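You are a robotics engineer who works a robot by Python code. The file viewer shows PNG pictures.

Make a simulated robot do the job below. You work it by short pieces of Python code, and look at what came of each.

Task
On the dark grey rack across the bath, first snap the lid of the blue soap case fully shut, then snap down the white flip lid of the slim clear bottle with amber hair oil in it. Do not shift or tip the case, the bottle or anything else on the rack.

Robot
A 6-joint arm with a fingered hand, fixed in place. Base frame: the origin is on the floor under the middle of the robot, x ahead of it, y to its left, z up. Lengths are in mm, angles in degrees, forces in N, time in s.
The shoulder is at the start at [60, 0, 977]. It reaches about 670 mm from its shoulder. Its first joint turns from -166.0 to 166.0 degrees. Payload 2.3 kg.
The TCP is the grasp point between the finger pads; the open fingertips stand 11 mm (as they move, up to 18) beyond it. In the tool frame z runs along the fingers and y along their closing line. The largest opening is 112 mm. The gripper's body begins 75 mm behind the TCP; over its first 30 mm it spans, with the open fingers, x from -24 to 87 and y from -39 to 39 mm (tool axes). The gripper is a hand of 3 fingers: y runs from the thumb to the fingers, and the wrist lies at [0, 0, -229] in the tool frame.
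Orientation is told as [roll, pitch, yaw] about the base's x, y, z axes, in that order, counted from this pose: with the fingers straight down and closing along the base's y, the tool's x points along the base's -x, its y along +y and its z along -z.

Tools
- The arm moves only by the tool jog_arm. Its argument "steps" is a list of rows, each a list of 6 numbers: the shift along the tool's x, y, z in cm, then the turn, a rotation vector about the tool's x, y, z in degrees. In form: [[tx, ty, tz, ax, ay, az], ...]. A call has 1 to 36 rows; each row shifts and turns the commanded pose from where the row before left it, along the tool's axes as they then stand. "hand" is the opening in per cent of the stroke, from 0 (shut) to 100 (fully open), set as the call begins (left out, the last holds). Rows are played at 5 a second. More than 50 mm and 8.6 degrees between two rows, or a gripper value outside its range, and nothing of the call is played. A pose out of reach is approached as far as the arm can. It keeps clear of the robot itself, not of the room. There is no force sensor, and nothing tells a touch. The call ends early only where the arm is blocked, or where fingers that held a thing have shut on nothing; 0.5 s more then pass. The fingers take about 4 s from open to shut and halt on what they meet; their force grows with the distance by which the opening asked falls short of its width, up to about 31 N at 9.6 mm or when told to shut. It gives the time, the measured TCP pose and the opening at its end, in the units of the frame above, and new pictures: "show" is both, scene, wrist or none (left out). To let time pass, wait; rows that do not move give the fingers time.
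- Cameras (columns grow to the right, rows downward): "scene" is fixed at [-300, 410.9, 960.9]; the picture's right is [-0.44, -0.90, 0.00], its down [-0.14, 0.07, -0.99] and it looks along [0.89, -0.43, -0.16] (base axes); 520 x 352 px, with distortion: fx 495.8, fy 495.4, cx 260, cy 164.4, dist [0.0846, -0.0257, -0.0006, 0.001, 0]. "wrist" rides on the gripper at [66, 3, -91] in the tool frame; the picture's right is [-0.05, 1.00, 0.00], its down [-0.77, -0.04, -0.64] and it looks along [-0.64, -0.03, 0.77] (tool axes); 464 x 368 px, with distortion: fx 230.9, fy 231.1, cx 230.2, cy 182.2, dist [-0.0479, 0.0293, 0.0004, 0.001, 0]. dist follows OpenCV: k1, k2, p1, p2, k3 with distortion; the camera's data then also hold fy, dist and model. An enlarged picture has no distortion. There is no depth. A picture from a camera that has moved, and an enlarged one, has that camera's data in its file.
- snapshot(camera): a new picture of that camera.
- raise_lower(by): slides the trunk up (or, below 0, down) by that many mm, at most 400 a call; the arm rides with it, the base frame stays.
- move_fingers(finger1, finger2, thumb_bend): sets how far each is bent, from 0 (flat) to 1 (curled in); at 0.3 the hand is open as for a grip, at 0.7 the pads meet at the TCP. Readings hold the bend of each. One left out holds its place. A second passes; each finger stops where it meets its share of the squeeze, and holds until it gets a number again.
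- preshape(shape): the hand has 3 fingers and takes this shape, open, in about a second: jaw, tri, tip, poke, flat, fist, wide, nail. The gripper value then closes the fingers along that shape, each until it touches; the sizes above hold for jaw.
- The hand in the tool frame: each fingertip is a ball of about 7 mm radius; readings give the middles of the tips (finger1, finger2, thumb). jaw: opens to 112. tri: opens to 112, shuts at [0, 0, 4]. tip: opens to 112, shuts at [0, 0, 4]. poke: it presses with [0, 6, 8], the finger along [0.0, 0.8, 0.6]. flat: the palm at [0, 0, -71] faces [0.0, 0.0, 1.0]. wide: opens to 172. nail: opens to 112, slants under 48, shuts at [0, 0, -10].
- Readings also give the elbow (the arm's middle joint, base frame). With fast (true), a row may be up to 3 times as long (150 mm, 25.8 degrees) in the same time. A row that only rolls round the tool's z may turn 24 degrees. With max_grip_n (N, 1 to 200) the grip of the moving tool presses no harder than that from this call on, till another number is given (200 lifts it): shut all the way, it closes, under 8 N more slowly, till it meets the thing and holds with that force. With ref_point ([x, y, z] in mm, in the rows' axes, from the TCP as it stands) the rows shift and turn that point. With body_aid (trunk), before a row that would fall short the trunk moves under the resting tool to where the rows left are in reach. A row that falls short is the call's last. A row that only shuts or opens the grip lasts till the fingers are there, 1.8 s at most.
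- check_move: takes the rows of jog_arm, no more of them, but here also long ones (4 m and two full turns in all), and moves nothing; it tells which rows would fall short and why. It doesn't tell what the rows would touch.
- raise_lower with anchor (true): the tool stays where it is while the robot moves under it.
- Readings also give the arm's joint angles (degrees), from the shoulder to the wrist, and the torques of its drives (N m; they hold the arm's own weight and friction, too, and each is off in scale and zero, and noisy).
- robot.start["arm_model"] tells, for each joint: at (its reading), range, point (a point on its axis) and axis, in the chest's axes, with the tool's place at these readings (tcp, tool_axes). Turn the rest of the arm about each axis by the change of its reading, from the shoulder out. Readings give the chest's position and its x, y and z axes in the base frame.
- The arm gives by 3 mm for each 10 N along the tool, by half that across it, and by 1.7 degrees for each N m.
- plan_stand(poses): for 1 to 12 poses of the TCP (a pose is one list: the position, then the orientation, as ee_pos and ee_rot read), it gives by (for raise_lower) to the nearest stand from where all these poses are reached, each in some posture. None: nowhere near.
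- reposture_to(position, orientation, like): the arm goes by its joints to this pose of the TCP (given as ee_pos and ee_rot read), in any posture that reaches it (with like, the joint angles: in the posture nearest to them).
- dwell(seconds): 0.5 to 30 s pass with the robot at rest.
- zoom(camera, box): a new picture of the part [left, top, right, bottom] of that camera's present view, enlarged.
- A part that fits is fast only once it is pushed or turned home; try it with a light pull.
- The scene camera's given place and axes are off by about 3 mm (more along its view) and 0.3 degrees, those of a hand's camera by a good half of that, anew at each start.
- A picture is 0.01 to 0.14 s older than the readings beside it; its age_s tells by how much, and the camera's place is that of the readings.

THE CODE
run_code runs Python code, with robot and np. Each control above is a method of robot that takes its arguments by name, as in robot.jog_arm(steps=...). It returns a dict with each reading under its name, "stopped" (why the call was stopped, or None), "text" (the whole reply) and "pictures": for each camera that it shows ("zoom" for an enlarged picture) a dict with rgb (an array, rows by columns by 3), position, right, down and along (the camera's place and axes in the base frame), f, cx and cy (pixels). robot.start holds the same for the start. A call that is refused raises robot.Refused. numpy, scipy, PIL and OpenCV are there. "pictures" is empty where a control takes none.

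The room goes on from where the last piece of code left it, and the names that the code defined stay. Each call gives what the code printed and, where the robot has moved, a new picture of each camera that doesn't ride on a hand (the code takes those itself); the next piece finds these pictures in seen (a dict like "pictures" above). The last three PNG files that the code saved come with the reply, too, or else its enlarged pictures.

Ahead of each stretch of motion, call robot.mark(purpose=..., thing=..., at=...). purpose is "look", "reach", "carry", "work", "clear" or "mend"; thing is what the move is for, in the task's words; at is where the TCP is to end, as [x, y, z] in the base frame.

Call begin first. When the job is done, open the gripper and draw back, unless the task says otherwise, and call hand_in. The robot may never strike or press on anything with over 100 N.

Request:
begin()

```text
The code runs in /workdir/runs/start0.
time_s: 0.0
ee_pos: [275.3, -64.0, 982.9]
ee_rot: [-0.1, 0.0, -0.1]
gripper_width: 112.0
shape: jaw
bend: [0.3, 0.3, 0.3]
fingertips: [[10.7, 62.4, 4.5], [-10.7, 62.1, 5.3], [0.1, -62.7, 4.1]]
joint angles: [16.7, -4.5, 0.0, 101.6, -30.7, 99.8, -137.4]
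joint torques: [0.09, -2.76, 0.34, -2.28, 0.0, 0.06, 0.01]
elbow: [68.8, -4.0, 1207.9]
trunk travel left (down, up): [-332.0, 258.0]
chest position: [-0.4, 0.1, 977.7]
chest axes: [[1.0, 0.0, 0.0008], [0.0, 1.0, -0.001], [-0.0008, 0.001, 1.0]]
at 0 s; pictures: scene
```

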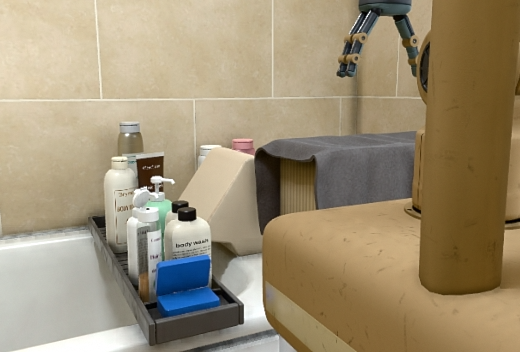

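```python
from PIL import Image
import json
print({k:v for k,v in robot.start.items() if k not in('pictures','text')})
def save(p,name,s=1):
    im=Image.fromarray(p['rgb'])
    if s!=1: im=im.resize((int(im.width*s),int(im.height*s)),Image.LANCZOS)
    im.save(name)
r=robot.zoom(camera='scene',box=[80,110,270,352]); z0=r['pictures']['zoom']; save(z0,'a.png'); print(z0['rgb'].shape,{k:v for k,v in z0.items() if k!='rgb'})
r=robot.snapshot(camera='wrist'); w0=r['pictures']['wrist']; save(w0,'b.png',2); print({k:v for k,v in w0.items() if k!='rgb'})
r=robot.zoom(camera='scene',box=[140,235,240,335]); z1=r['pictures']['zoom']; save(z1,'c.png')
```

```text
{'stopped': None, 'time_s': 0.0, 'ee_pos': [275.3, -64.0, 982.9], 'ee_rot': [-0.1, 0.0, -0.1], 'gripper_width': 112.0, 'shape': 'jaw', 'bend': [0.3, 0.3, 0.3], 'fingertips': [[10.7, 62.4, 4.5], [-10.7, 62.1, 5.3], [0.1, -62.7, 4.1]], 'joint angles': [16.7, -4.5, 0.0, 101.6, -30.7, 99.8, -137.4], 'joint torques': [0.09, -2.76, 0.34, -2.28, 0.0, 0.06, 0.01], 'elbow': [68.8, -4.0, 1207.9], 'trunk travel left (down, up)': [-332.0, 258.0], 'chest position': [-0.4, 0.1, 977.7], 'chest axes': [[1.0, 0.0, 0.0008], [0.0, 1.0, -0.001], [-0.0008, 0.001, 1.0]], 'arm_model': {'at': [16.66, -4.54, 0.0, 101.57, -30.71, 99.81, -137.37], 'range': [[-164.0, 164.0], [-84.0, 118.0], [0.0, 0.0], [2.0, 147.0], [-164.0, 164.0], [-164.0, 164.0], [-172.0, 172.0]], 'point': [[60.7, -0.8, -141.2], [60.8, -1.0, 0.1], [55.6, 0.5, 68.5], [72.3, -4.6, 230.5], [140.0, -24.9, 251.9], [276.6, -65.7, 234.2], [276.5, -65.7, 164.2]], 'axis': [[-0.0008, 0.001, -1.0], [0.2867, 0.958, 0.0007], [0.0, 0.0, 0.0], [0.2867, 0.958, 0.0007], [0.9507, -0.2844, -0.1235], [0.6367, 0.5869, -0.5001], [-0.0008, 0.001, -1.0]], 'slides': [False, False, False, False, False, False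, False], 'tcp': [276.4, -65.5, 5.5], 'tool_axes': [[-1.0, 0.0, 0.0008], [0.0, 1.0, 0.001], [-0.0008, 0.001, -1.0]]}}
(353, 520, 3) {'position': array([-300. ,  410.9,  960.9]), 'right': array([-0.4376, -0.8992,  0.    ]), 'down': array([-0.1408,  0.0685, -0.9877]), 'along': array([ 0.8881, -0.4322, -0.1566]), 'f': 729.3, 'cx': 383.6, 'cy': 79.8, 'age_s': 0.054}
{'position': array([ 209.8,  -59. , 1073.2]), 'right': array([ 0.0454,  0.999 , -0.0025]), 'down': array([ 0.7708, -0.0335,  0.6363]), 'along': array([ 0.6356, -0.0309, -0.7715]), 'f': 230.9, 'cx': 230.2, 'cy': 182.2, 'fy': 231.1, 'dist': array([-0.0479,  0.0293,  0.0004,  0.001 ,  0.    ]), 'model': 'radial', 'age_s': 0.05}
at 0 s; pictures: a.png, b.png, c.png
```

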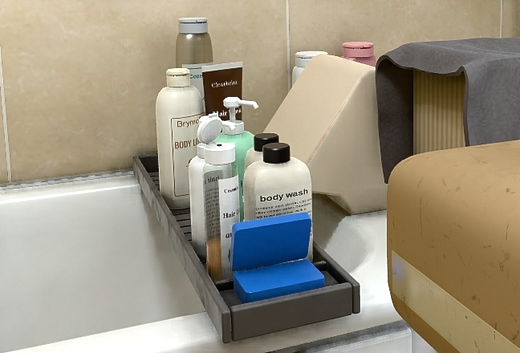

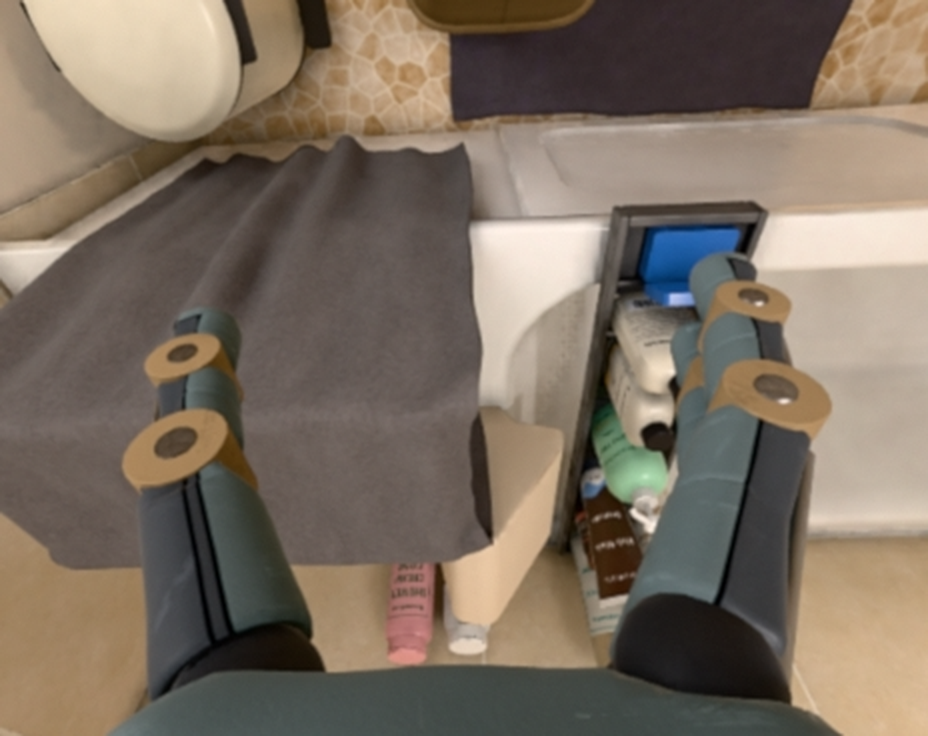

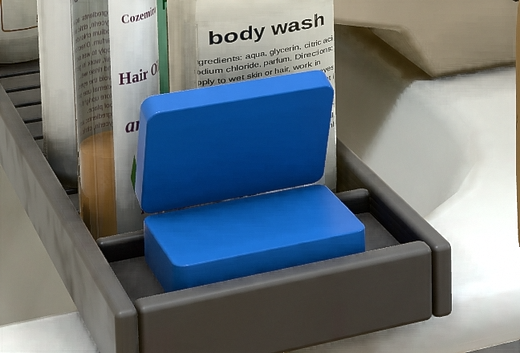

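```python
def Z(cam,box,name,s=2):
    r=robot.zoom(camera=cam,box=box); z=r['pictures']['zoom']; save(z,name,s); print(name,z['rgb'].shape,{k:v for k,v in z.items() if k in('f','cx','cy')}); return z
zs_case=Z('scene',[143,252,233,322],'a.png')
zs_cap=Z('scene',[108,175,192,232],'b.png')
zw0=Z('wrist',[290,90,400,177],'c.png')
```

```text
a.png (353, 520, 3) {'f': 2521.0, 'cx': 623.8, 'cy': -443.0}
b.png (353, 520, 3) {'f': 3076.7, 'cx': 938.8, 'cy': -65.7}
c.png (374, 464, 3) {'f': 949.2, 'cx': -246.4, 'cy': 390.6}
at 0 s; pictures: a.png, b.png, c.png
```

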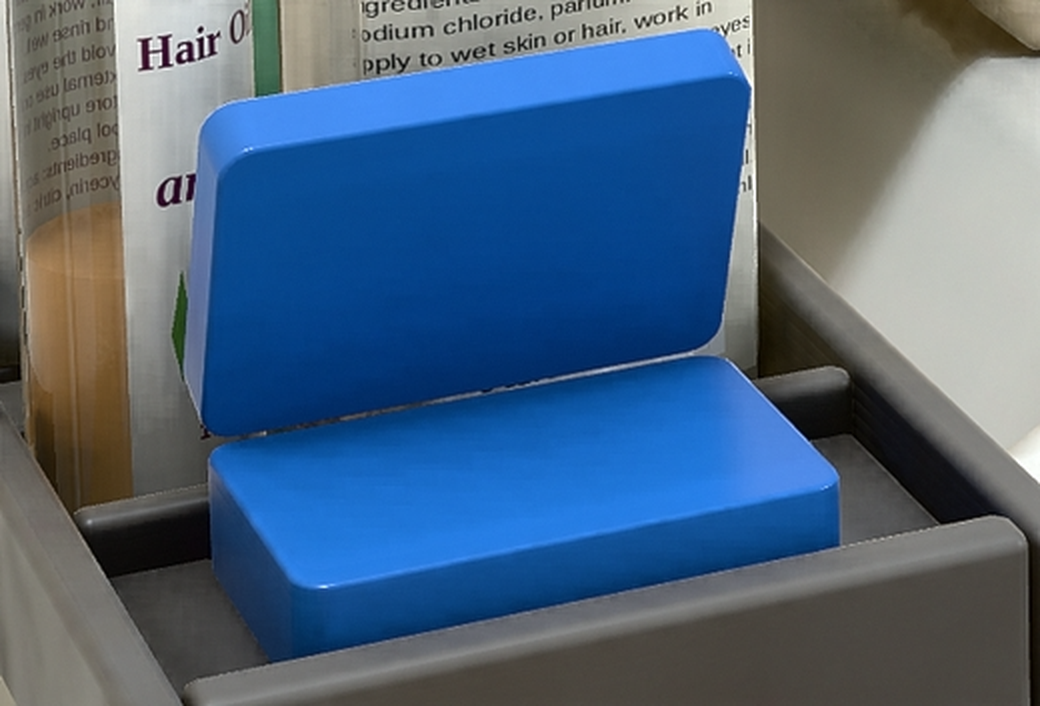

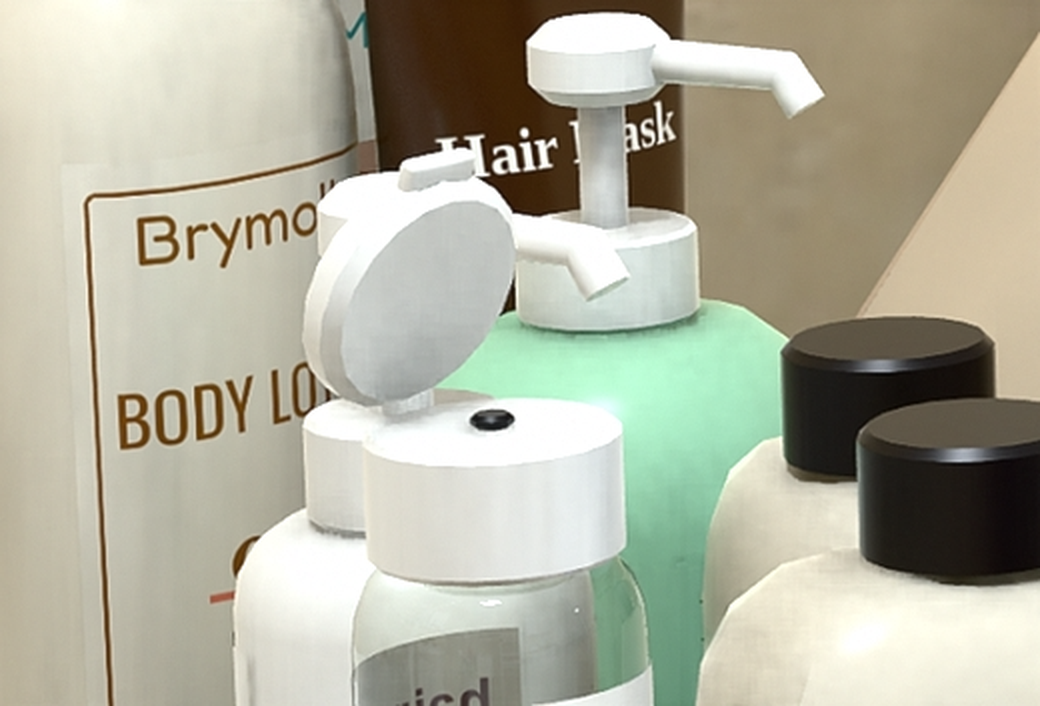

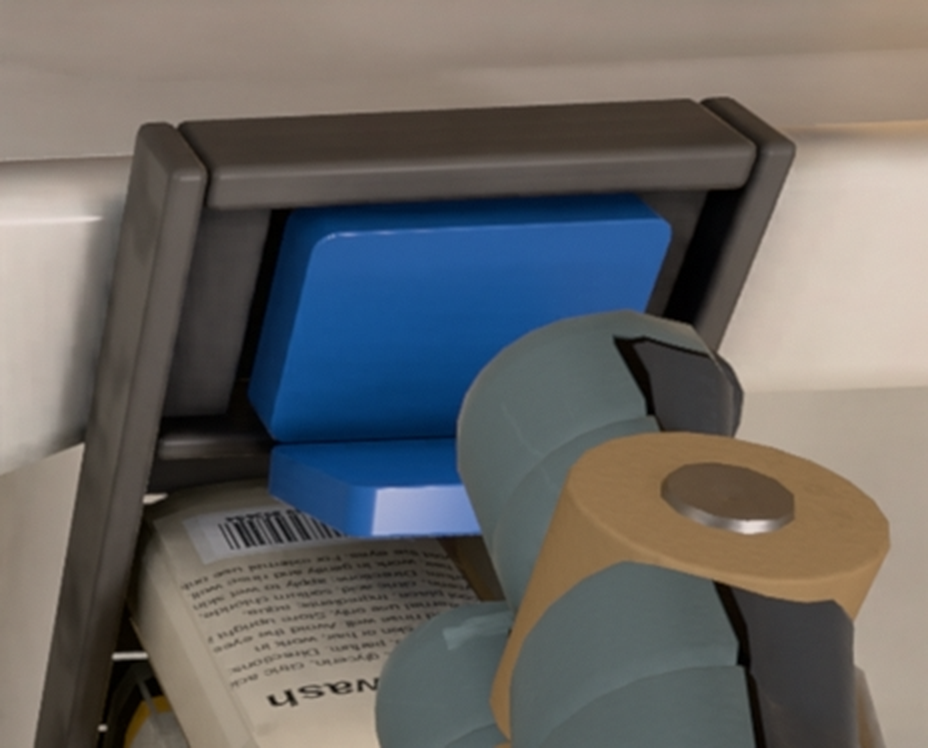

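```python
def ray(p,u,v,s=2):
    u=(u+0.5)/s-0.5; v=(v+0.5)/s-0.5
    x=(u-p['cx'])/p['f']; y=(v-p['cy'])/p.get('fy',p['f'])
    if 'dist' in p:
        import cv2
        K=np.array([[p['f'],0,p['cx']],[0,p.get('fy',p['f']),p['cy']],[0,0,1]])
        x,y=cv2.undistortPoints(np.array([[[u,v]]],float),K,np.array(p['dist']))[0,0]
    d=np.array(p['along'])+x*np.array(p['right'])+y*np.array(p['down'])
    return np.array(p['position'],float),d/np.linalg.norm(d)
def tri(*rays):
    A=np.zeros((3,3));b=np.zeros(3)
    for o,d in rays:
        M=np.eye(3)-np.outer(d,d);A+=M;b+=M@o
    P=np.linalg.solve(A,b)
    return P.round(1),[round(float(np.linalg.norm(np.cross(P-o,d))),1) for o,d in rays]
def onz(r,z):
    o,d=r; return (o+d*(z-o[2])/d[2]).round(1)
def onx(r,x):
    o,d=r; return (o+d*(x-o[0])/d[0]).round(1)
def ony(r,y):
    o,d=r; return (o+d*(y-o[1])/d[1]).round(1)
def proj(p,P,s=2):
    P=np.atleast_2d(np.array(P,float))-p['position']
    zz=P@p['along']; x=P@p['right']/zz; y=P@p['down']/zz
    if 'dist' in p:
        k1,k2,p1,p2,k3=p['dist']; r2=x*x+y*y; k=1+k1*r2+k2*r2**2+k3*r2**3
        x,y=x*k+2*p1*x*y+p2*(r2+2*x*x), y*k+p1*(r2+2*y*y)+2*p2*x*y
    return (np.stack([p['f']*x+p['cx'],p.get('fy',p['f'])*y+p['cy']],1)+0.5)*s-0.5
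for n,a,b in [('near -y',(832,483),(325,236)),('near +y',(300,586),(665,223)),('far -y',(722,357),(277,438)),('lid top inner -y',(742,80),(377,488)),('lid top outer -y',(715,31),(375,534)),
  ('rack near -y',(1018,535),(210,172)),('rack near +y',(195,700),(752,148)),('div -y',(845,372),(163,445))]:
    print(n,tri(ray(zs_case,*a),ray(zw0,*b)))
zs_b=Z('scene',[95,170,225,315],'a.png')
zw1=Z('wrist',[270,130,380,300],'b.png')
zs_h=Z('scene',[310,0,440,90],'c.png')
```

```text
near -y (array([416.8, 136.2, 617.2]), [0.1, 0.1])
near +y (array([418.4, 222.1, 616.1]), [1.1, 1.1])
far -y (array([473.1, 135.2, 617.7]), [0.9, 0.9])
lid top inner -y (array([455. , 137.7, 673.6]), [1.4, 1.4])
lid top outer -y (array([465.2, 138.3, 678.6]), [1.0, 1.0])
rack near -y (array([403.6, 108.5, 607.7]), [1.2, 1.2])
rack near +y (array([403.4, 242.2, 608.3]), [1.5, 1.5])
div -y (array([480.7, 109.3, 606.8]), [0.2, 0.2])
a.png (353, 520, 3) {'f': 1215.7, 'cx': 503.3, 'cy': -13.9}
b.png (374, 464, 3) {'f': 499.7, 'cx': 24.0, 'cy': 114.7}
c.png (353, 520, 3) {'f': 1958.1, 'cx': -188.5, 'cy': 643.1}
at 0 s; pictures: a.png, b.png, c.png
```

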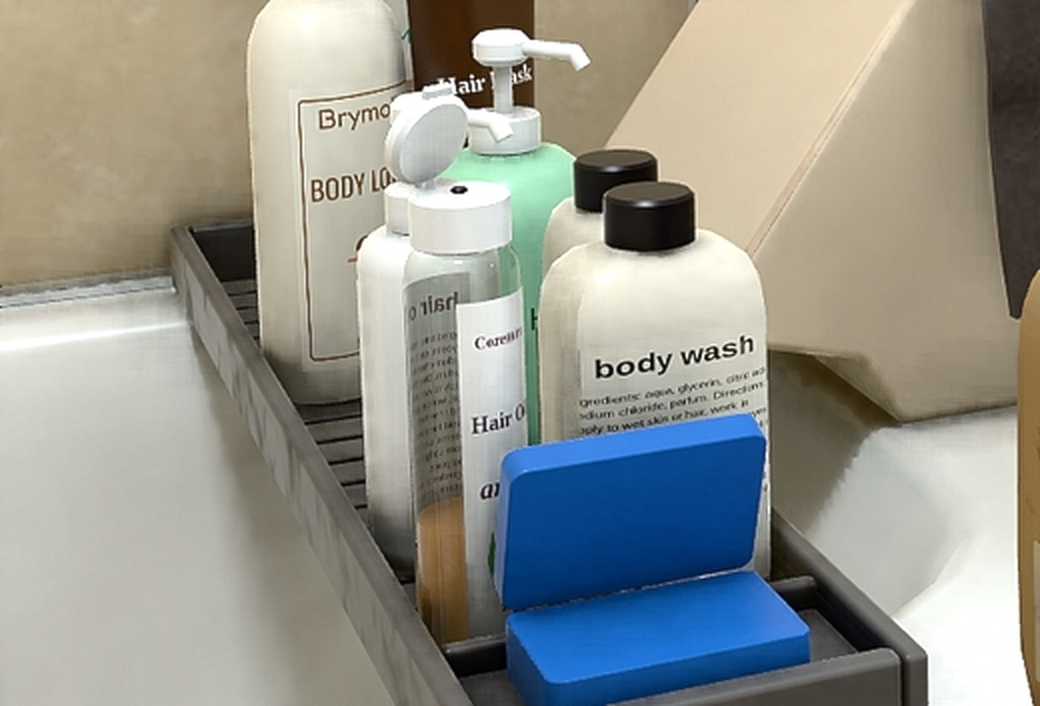

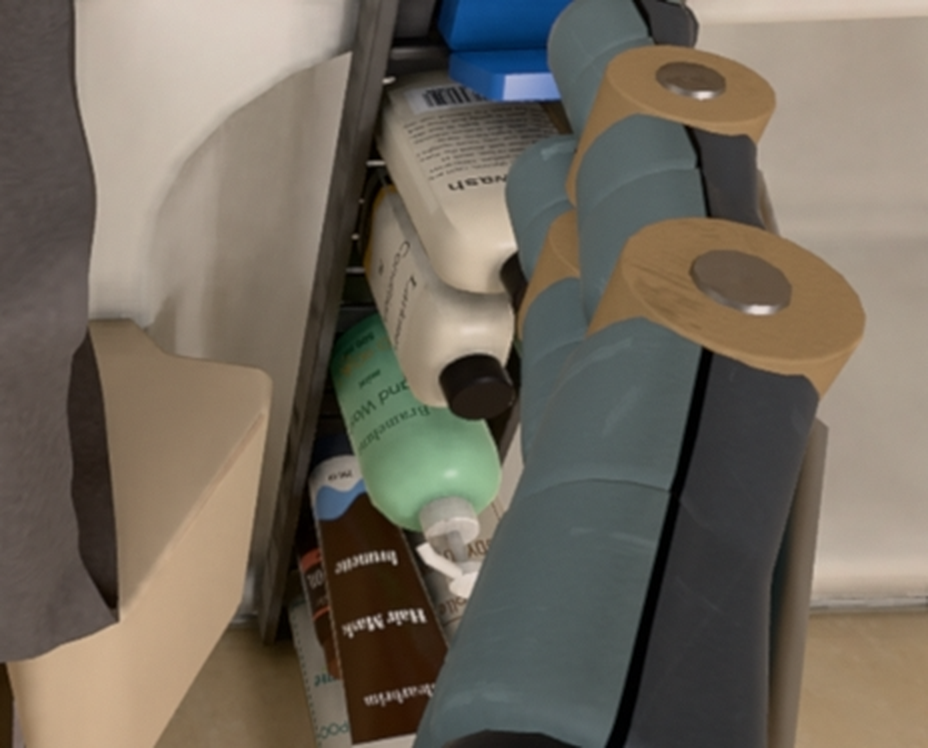

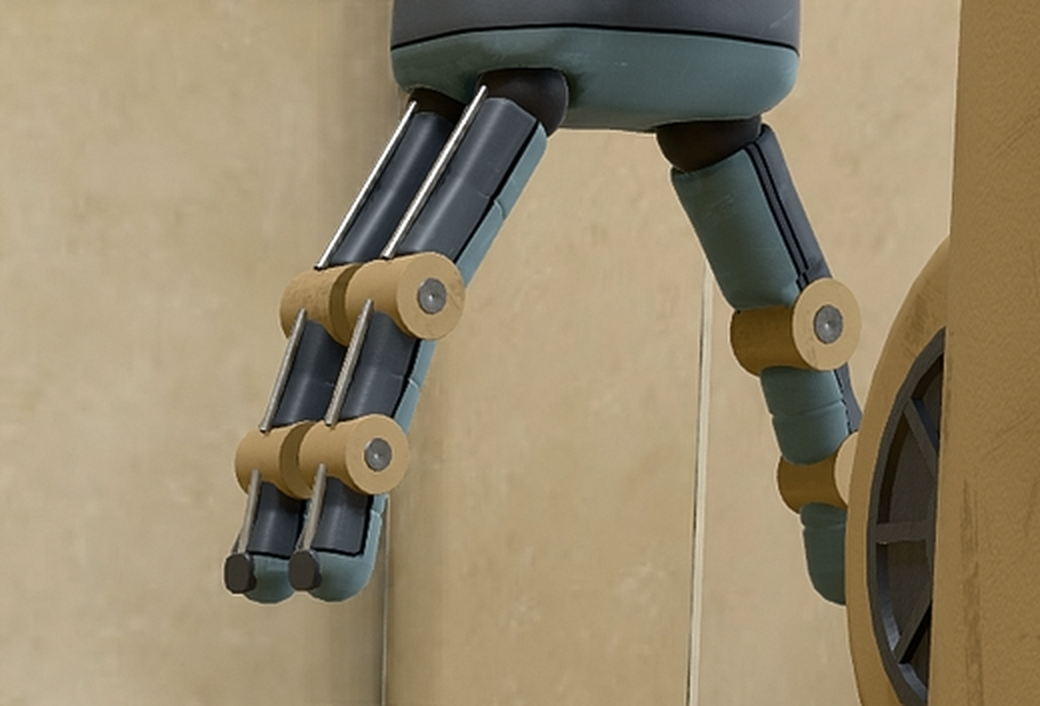

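```python
from scipy.spatial.transform import Rotation as Rot, Slerp
R0=np.diag([-1.,1,-1])
def Rm(rpy): return Rot.from_euler('xyz',rpy,degrees=True).as_matrix()@R0
def rpy(R): return Rot.from_matrix(R@R0.T).as_euler('xyz',degrees=True)
cmd=[np.array(robot.start['ee_pos']),Rm(robot.start['ee_rot'])]
def rows_for(poses,start=None):
    p,R=start or cmd; rows=[]
    for q,Q in poses:
        rows.append([*(R.T@(np.array(q)-p)/10),*Rot.from_matrix(R.T@Q).as_rotvec(degrees=True)]); p,R=np.array(q,float),Q
    return [[float(x) for x in r] for r in rows]
def line(q,Q,n,start=None,ease=True,via=None):
    p,R=start or cmd; q=np.array(q,float); sl=Slerp([0,1],Rot.from_matrix([R,Q])); out=[]
    for i in range(1,n+1):
        t=i/n
        if ease: t=0.5*t+0.5*(3*t*t-2*t**3)
        P=p+(q-p)*t if via is None else (1-t)**2*p+2*t*(1-t)*np.array(via)+t*t*q
        out.append((P,sl(min(t,1)).as_matrix()))
    return out
def show(r):
    print({k:r.get(k) for k in('stopped','time_s','ee_pos','ee_rot','bend','fingertips','joint angles','joint torques','chest position')})
def go(poses,**kw):
    r=robot.jog_arm(steps=rows_for(poses),**kw); cmd[0],cmd[1]=np.array(poses[-1][0],float),poses[-1][1]
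    show(r); print('cmd',cmd[0].round(1),rpy(cmd[1]).round(1)); return r
print('cap2',tri(ray(zs_cap,888,338),ray(zw1,483,395)))
print('green collar',tri(ray(zs_cap,606,228),ray(zw1,452,528)))
for x in (495,505,515): print(x,'oil cap',onx(ray(zs_cap,493,430),x),'wash cap',onx(ray(zs_cap,977,422),x))
print('towel',tri(ray(z0,377,62,1),ray(w0,492,540)),tri(ray(z0,465,68,1),ray(w0,478,412)))
P=line([410,185,830],Rm([0,-12,0]),10,via=[330,100,950])
print(robot.check_move(steps=rows_for(P+[(np.array([470,179,680]),Rm([0,-22,0])),(np.array([425,179,630]),Rm([0,-5,0])),(np.array([440,200,820]),Rm([0,-20,15])),(np.array([535,220,795]),Rm([0,-26,20])),(np.array([500,213,770]),Rm([0,-17,20]))]))['text'])
```

```text
cap2 (array([602.9, 141.3, 739.1]), [1.1, 1.1])
green collar (array([727.3, 153.7, 733.1]), [1.1, 1.1])
495 oil cap [495.  228.4 759.5] wash cap [495.  161.8 753.3]
505 oil cap [505.  226.1 757. ] wash cap [505.  158.7 750.7]
515 oil cap [515.  223.8 754.5] wash cap [515.  155.6 748.1]
towel (array([661.2, -46.9, 817.9]), [1.0, 1.0]) (array([445.8, -59.7, 837.7]), [2.4, 2.4])
every row is in reach
fingertips at the last pose, as now bent (base frame): [[471.0, 269.0, 763.0], [489.0, 275.0, 769.0], [523.0, 154.0, 767.0]]
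at 0 s; pictures: scene
```

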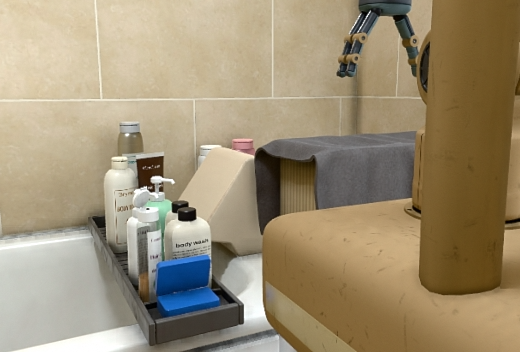

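```python
robot.mark(purpose='reach',thing='lid of the blue soap case',at=[420,185,825])
r=go(line([420,185,825],Rm([0,-12,0]),11,via=[345,120,950]),show='wrist')
w1=r['pictures']['wrist']; save(w1,'a.png',2)
```

```text
{'stopped': None, 'time_s': 2.9, 'ee_pos': [419.3, 185.2, 824.2], 'ee_rot': [0.0, -12.0, 0.0], 'bend': [0.3, 0.3, 0.3], 'fingertips': [[10.7, 62.4, 4.5], [-10.7, 62.1, 5.3], [0.1, -62.7, 4.1]], 'joint angles': [-30.5, 39.3, 0.0, 82.7, -22.9, 55.9, -69.5], 'joint torques': [0.26, -6.81, 0.25, -1.97, 0.02, -0.12, 0.05], 'chest position': [-1.3, 1.0, 977.0]}
cmd [420. 185. 825.] [ -0. -12.  -0.]
at 3 s; pictures: scene, a.png
```

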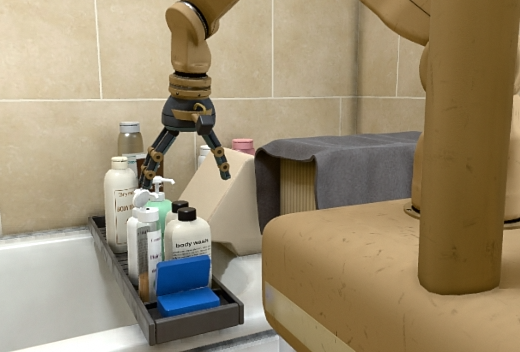

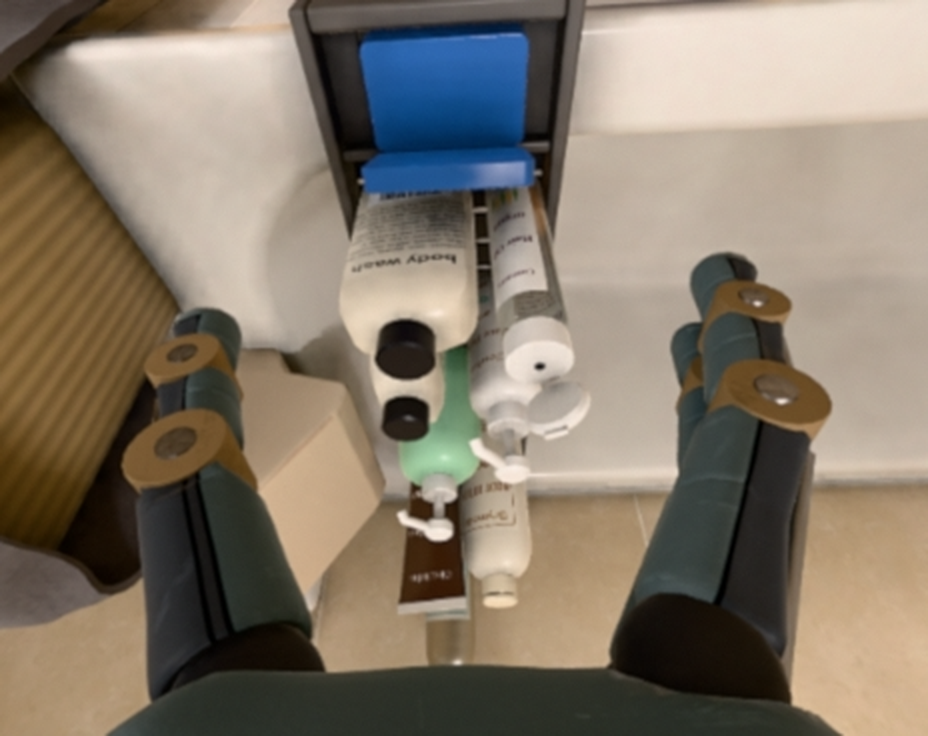

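```python
zw_case=Z('wrist',[155,0,295,112],'a.png')
zw_cap=Z('wrist',[215,150,325,245],'b.png')
zs_cap2=Z('scene',[122,184,170,226],'c.png')
```

```text
a.png (374, 464, 3) {'f': 747.0, 'cx': 249.8, 'cy': 601.7}
b.png (374, 464, 3) {'f': 902.1, 'cx': 75.1, 'cy': 126.5}
c.png (353, 520, 3) {'f': 4179.5, 'cx': 1216.7, 'cy': -164.8}
at 3 s; pictures: a.png, b.png, c.png
```

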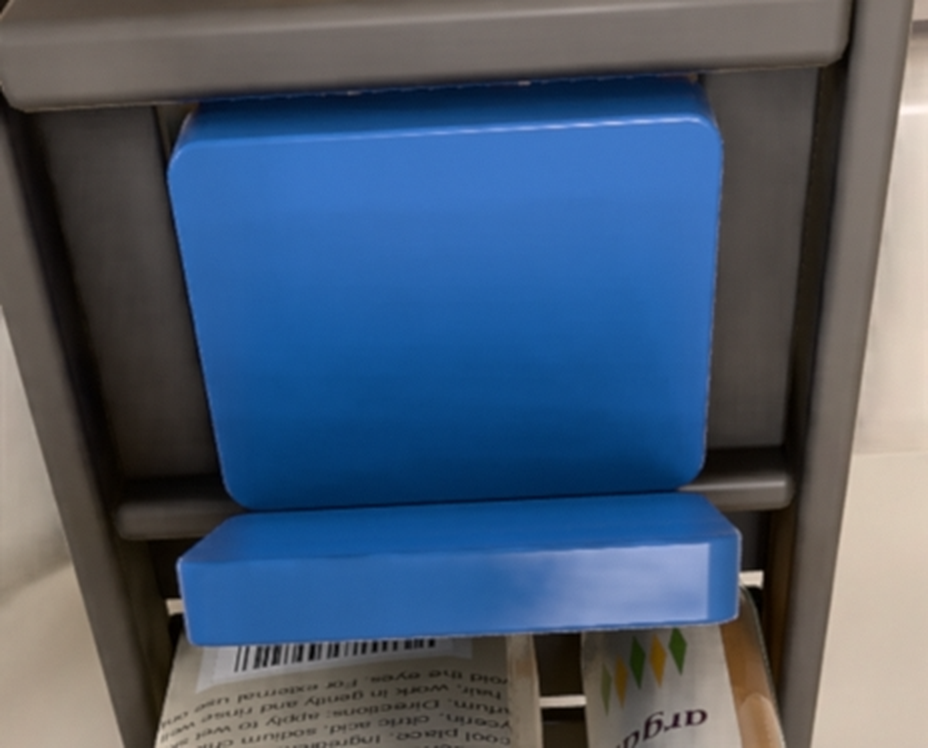

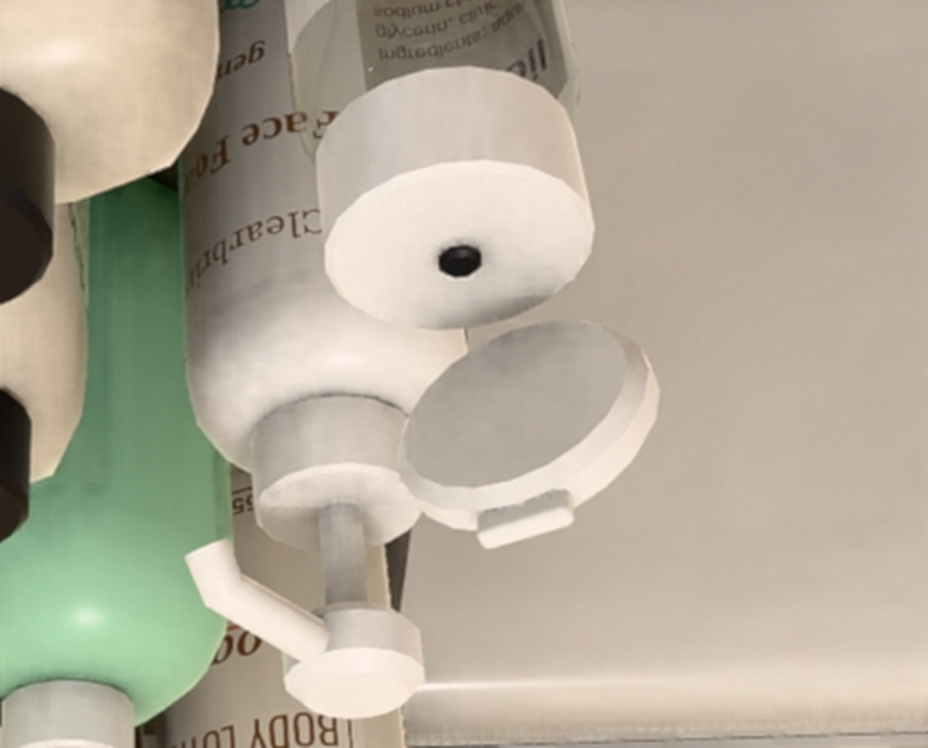

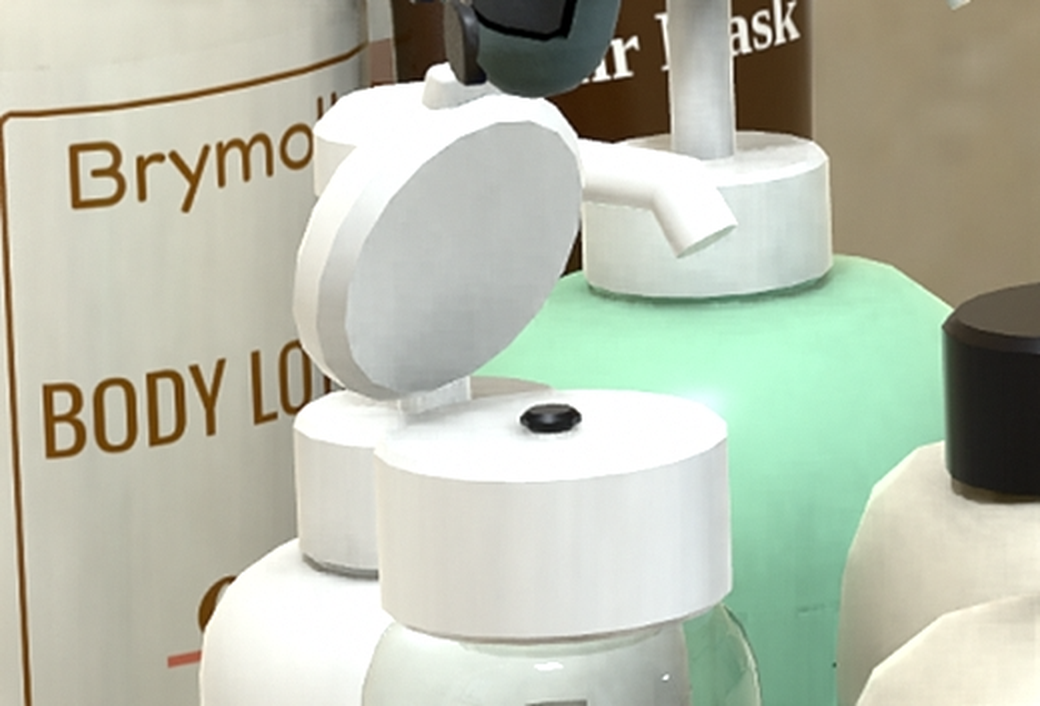

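```python
for n,a,b,c in [('near -y',(832,483),(325,236),(177,155)),('near +y',(300,586),(665,223),(712,124)),('far -y',(722,357),(277,438),(235,503)),('far +y',(213,452),None,(697,478)),
  ('lid top inner -y',(742,80),(377,488),(185,560)),('lid top outer -y',(715,31),(375,534),(195,644)),('lid top inner +y',(236,157),None,(733,541)),('lid top outer +y',(210,112),None,(732,620))]:
    rr=[ray(zs_case,*a),ray(zw_case,*c)]
    print(n,tri(*rr), tri(*rr,ray(zw0,*b)) if b else '', tri(rr[1],ray(zw0,*b)) if b else '')
print('orifice',tri(ray(zs_cap2,550,416),ray(zw_cap,460,261)))
print('cap top centre',tri(ray(zs_cap2,552,436),ray(zw_cap,460,245)))
print('tab +y',tri(ray(zs_cap,407,164),ray(zw_cap,572,517)))
print('tab -y',tri(ray(zs_cap,470,152),ray(zw_cap,483,541)))
print('lid inner centre',tri(ray(zs_cap2,463,256),ray(zw_cap,516,404)))
print('pump head',tri(ray(zs_cap2,400,108),ray(zw_cap,355,683)))
print('pump spout',tri(ray(zs_cap2,708,240),ray(zw_cap,208,548)))
print('wash cap',tri(ray(zs_cap,977,422),ray(w1,405,360)))
print('wash text b',tri(ray(zs_b,598,377),ray(w1,455,256)),'h',tri(ray(zs_b,752,352),ray(w1,353,266)))
```

```text
near -y (array([417.2, 136. , 617.1]), [0.1, 0.1]) (array([417. , 136.1, 617.2]), [0.2, 0.3, 0.2]) (array([416.9, 136. , 617.4]), [0.2, 0.2])
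near +y (array([417.4, 222.5, 617.2]), [0.7, 0.7]) (array([417.9, 222.1, 616.2]), [1.3, 0.4, 1.1]) (array([418.3, 222.3, 613.9]), [0.2, 0.2])
far -y (array([474.1, 134.4, 616.6]), [0.3, 0.3]) (array([473.3, 135.1, 617.6]), [0.9, 0.3, 0.9]) (array([472.7, 135.2, 619.5]), [0.0, 0.0])
far +y (array([473.7, 222.5, 616.7]), [0.3, 0.3])  
lid top inner -y (array([456. , 135.9, 672.1]), [0.3, 0.3]) (array([454.8, 137.1, 674. ]), [1.3, 1.0, 1.7]) (array([453.2, 136.9, 677.9]), [0.3, 0.3])
lid top outer -y (array([467.8, 135.9, 676.9]), [0.6, 0.6]) (array([465.5, 137.4, 679.1]), [1.3, 1.6, 1.4]) (array([463.5, 137. , 683.3]), [0.3, 0.3])
lid top inner +y (array([456.6, 221.7, 672.8]), [0.6, 0.6])  
lid top outer +y (array([468.1, 222.4, 676.5]), [0.2, 0.2])  
orifice (array([523.6, 222.1, 754.1]), [0.1, 0.1])
cap top centre (array([522.5, 222.2, 752.3]), [0.1, 0.1])
tab +y (array([528.2, 231.5, 790. ]), [0.4, 0.4])
tab -y (array([534. , 221.5, 789.6]), [0.4, 0.4])
lid inner centre (array([534.2, 228.2, 769.4]), [0.5, 0.5])
pump head (array([629.7, 212.7, 764.1]), [0.8, 0.8])
pump spout (array([597.1, 187.3, 753.9]), [0.4, 0.4])
wash cap (array([524.8, 152.2, 745.4]), [0.2, 0.2])
wash text b (array([504.7, 179.8, 685.8]), [0.0, 0.0]) h (array([509.1, 120. , 685.2]), [0.6, 0.6])
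at 3 s; pictures: none, as the robot has not moved
```

```python
robot.mark(purpose='reach',thing='lid of the blue soap case',at=[420,185,825])
r=robot.preshape(shape='poke'); show(r)
w2=robot.snapshot(camera='wrist')['pictures']['wrist']; save(w2,'a.png',2)
zs_h2=Z('scene',[120,85,270,200],'b.png')
```

```text
{'stopped': None, 'time_s': 4.5, 'ee_pos': [420.3, 187.1, 825.2], 'ee_rot': [0.0, -12.0, 0.0], 'bend': [0.74, 0.74, 1.0], 'fingertips': [[9.8, 12.1, -15.4], [-10.0, 12.2, -16.3], [-0.2, 22.3, -10.8]], 'joint angles': [-30.6, 39.3, 0.0, 82.7, -22.9, 55.9, -69.4], 'joint torques': [0.12, -6.5, 0.27, -2.25, -0.04, -0.06, 0.03], 'chest position': [-1.2, 1.1, 977.0]}
b.png (353, 520, 3) {'f': 1524.6, 'cx': 458.6, 'cy': 243.6}
at 4 s; pictures: scene, a.png, b.png
```

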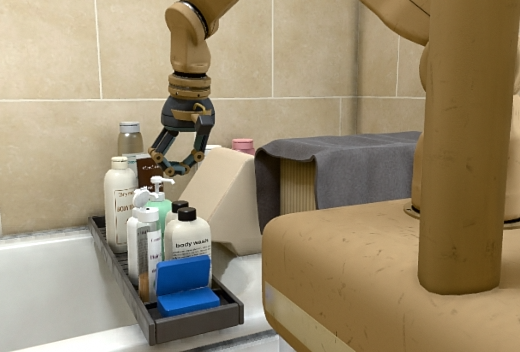

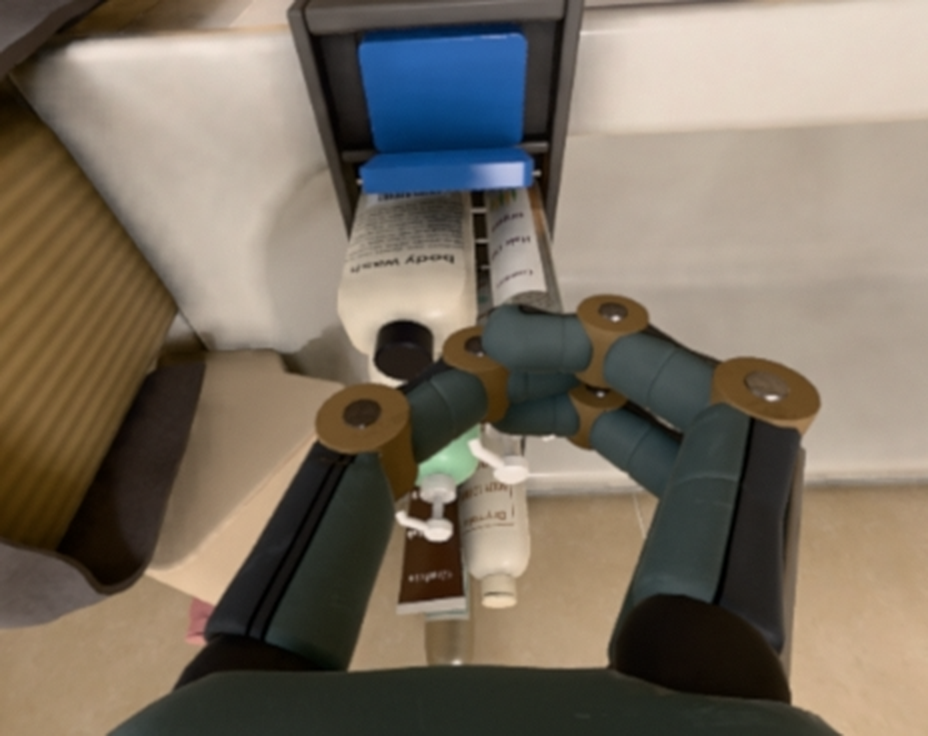

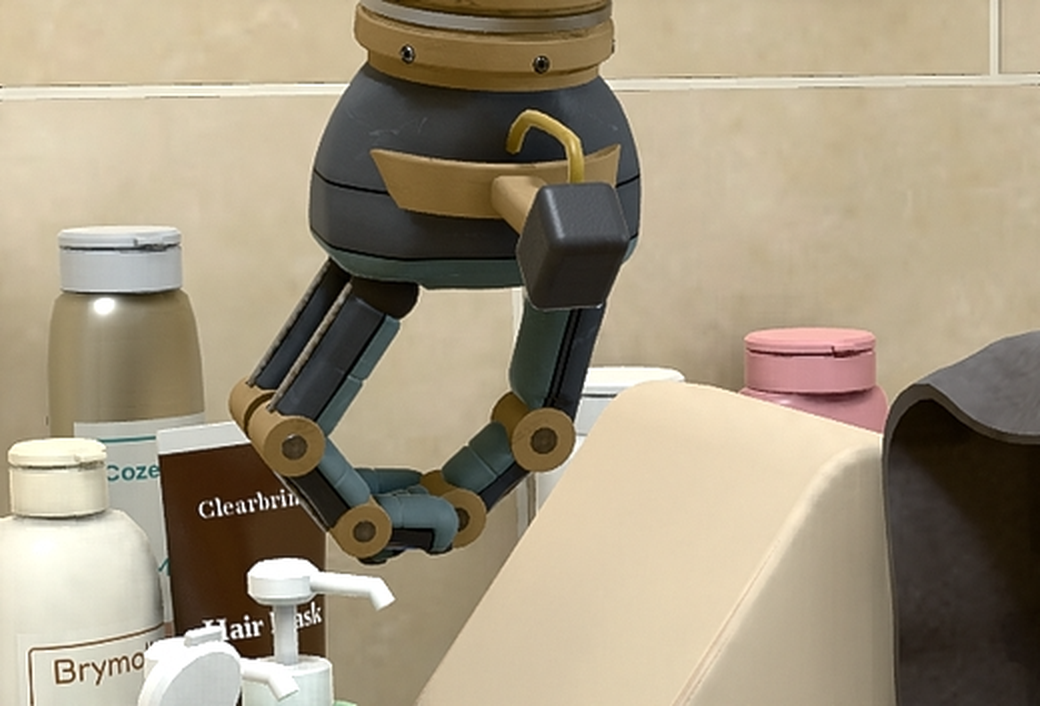

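```python
r=robot.snapshot(camera='wrist'); print(r['text']); print(r.keys())
zs_h3=Z('scene',[145,135,215,185],'a.png')
zw_h3=Z('wrist',[150,120,420,300],'b.png')
print(robot.check_move(steps=[[0,0,0,0,0,0]])['text'])
```

```text
taken
dict_keys(['stopped', 'text', 'taken', 'pictures'])
a.png (353, 520, 3) {'f': 3496.0, 'cx': 822.4, 'cy': 207.4}
b.png (374, 464, 3) {'f': 390.2, 'cx': 137.6, 'cy': 139.3}
every row is in reach
fingertips at the last pose, as now bent (base frame): [[407.0, 197.0, 839.0], [426.0, 197.0, 843.0], [417.0, 207.0, 836.0]]
at 4 s; pictures: scene, a.png, b.png
```

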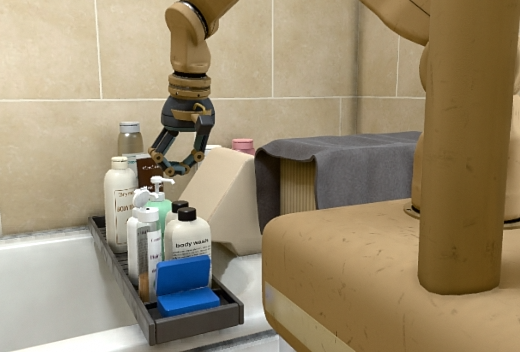

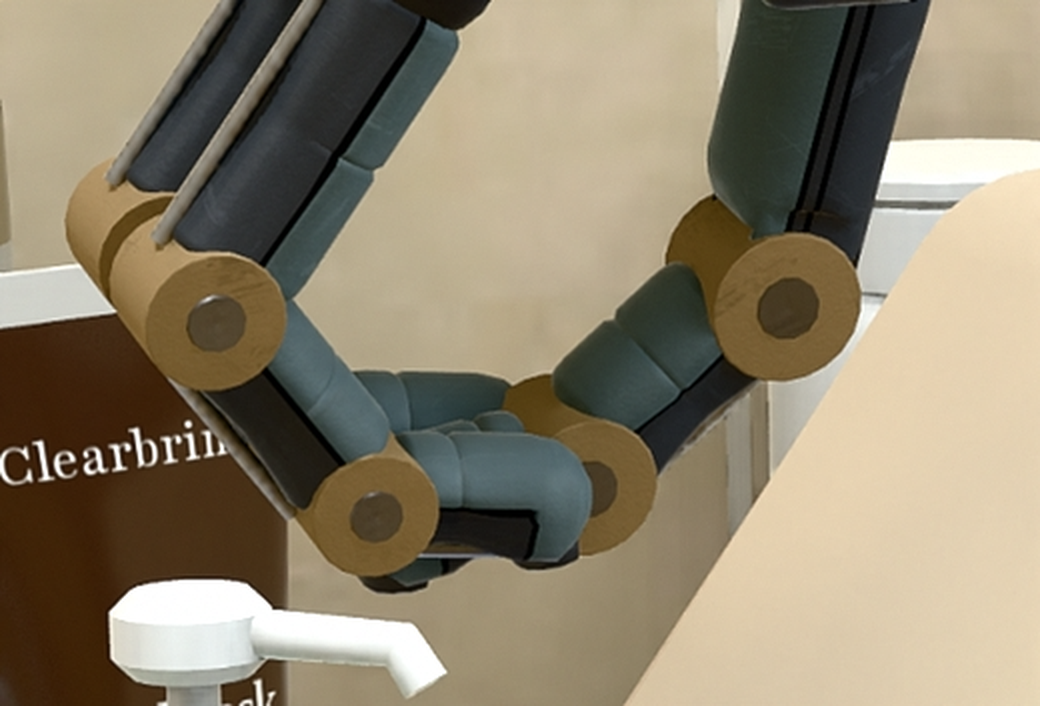

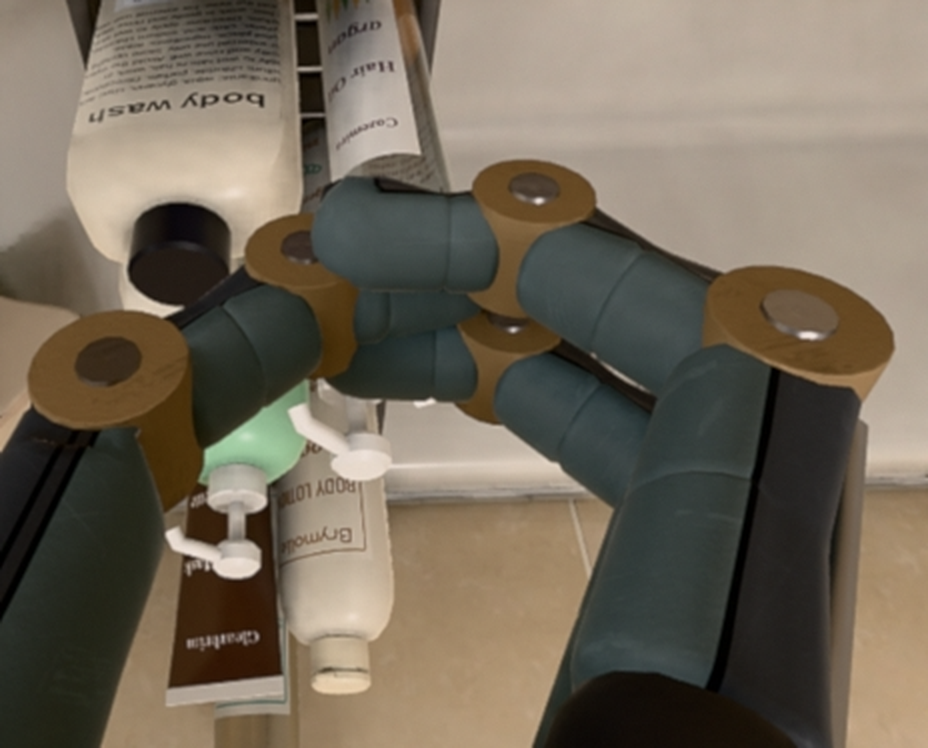

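```python
robot.mark(purpose='reach',thing='lid of the blue soap case',at=[420,185,825])
r=robot.move_fingers(finger1=0.3,finger2=0.3,thumb_bend=0.7); show(r)
w3=robot.snapshot(camera='wrist')['pictures']['wrist']; save(w3,'a.png',2)
zs_h4=Z('scene',[120,85,270,200],'b.png')
```

```text
{'stopped': None, 'time_s': 6.5, 'ee_pos': [420.3, 186.2, 825.3], 'ee_rot': [0.0, -12.0, 0.0], 'bend': [0.4, 0.41, 0.7], 'fingertips': [[10.2, 48.5, 6.6], [-9.9, 45.4, 6.1], [0.3, -6.8, 3.2]], 'joint angles': [-30.4, 39.2, 0.0, 82.7, -22.9, 56.0, -69.6], 'joint torques': [0.51, -6.83, 0.32, -2.22, -0.02, 0.03, -0.01], 'chest position': [-1.2, 1.1, 977.0]}
b.png (353, 520, 3) {'f': 1524.6, 'cx': 458.6, 'cy': 243.6}
at 6 s; pictures: scene, a.png, b.png
```

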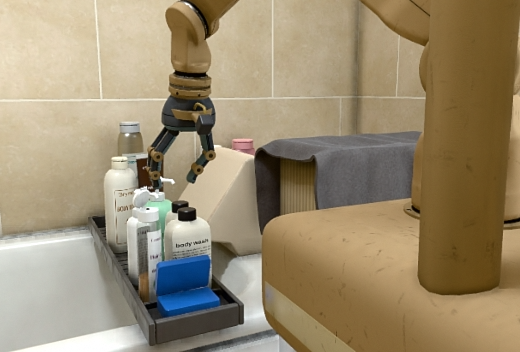

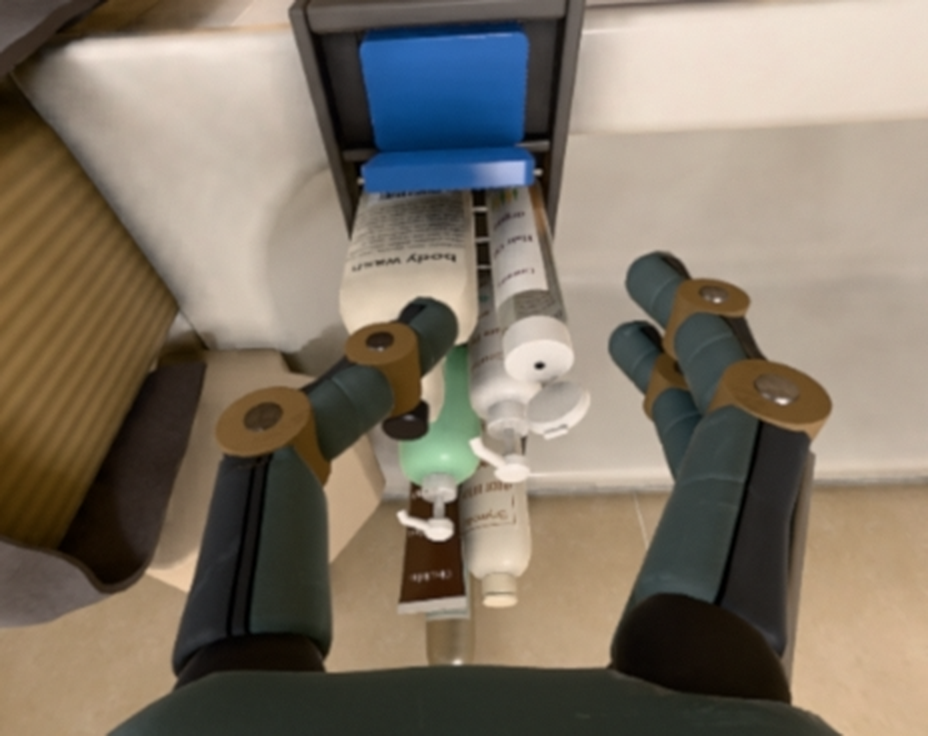

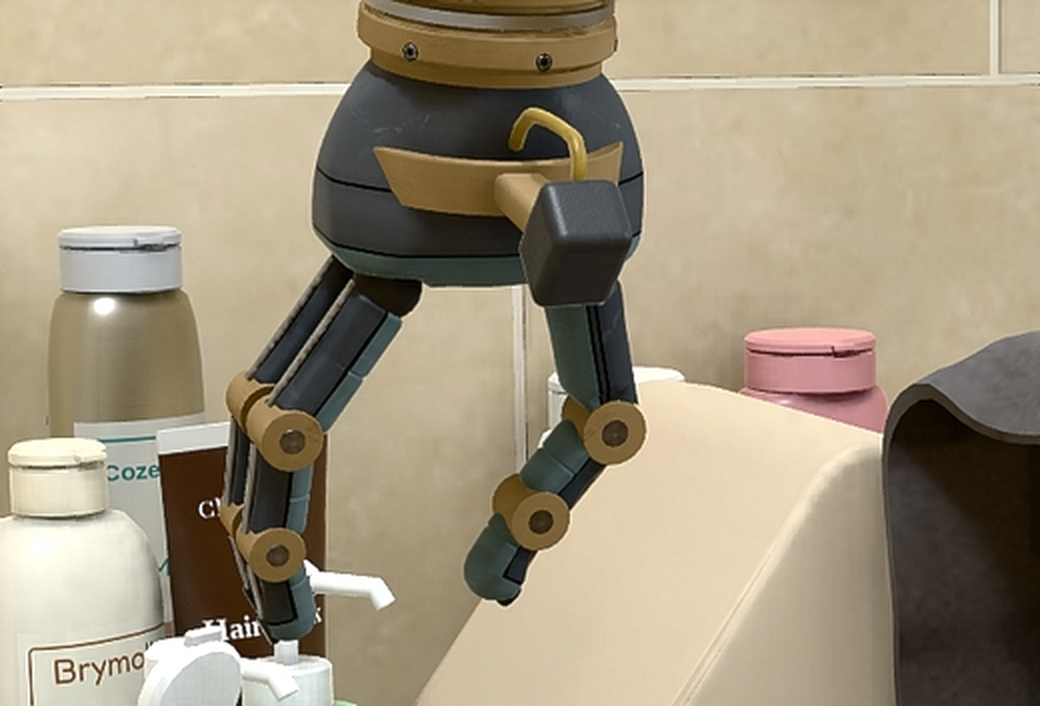

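```python
print(robot.check_move(steps=[[0,0,0,0,0,0]])['text'])
zs_h5=Z('scene',[175,140,225,185],'a.png')
zw_h5=Z('wrist',[165,135,255,215],'b.png')
w3=robot.snapshot(camera='wrist')['pictures']['wrist']; save(w3,'c.png',2)
Rr=Rm(r['ee_rot']); T=np.array(r['ee_pos'])+Rr@np.array(r['fingertips'][2]); print(T,proj(zs_h5,T),proj(zw_h5,T))
```

```text
every row is in reach
fingertips at the last pose, as now bent (base frame): [[411.0, 233.0, 818.0], [431.0, 231.0, 822.0], [420.0, 178.0, 823.0]]
a.png (353, 520, 3) {'f': 3886.6, 'cx': 729.3, 'cy': 191.1}
b.png (374, 464, 3) {'f': 1073.7, 'cx': 326.8, 'cy': 220.6}
[420.67187313 179.4        822.10755417] [[365.27367711 584.28980059]] [[521.25876747 276.90643536]]
at 6 s; pictures: scene, a.png, b.png, c.png
```

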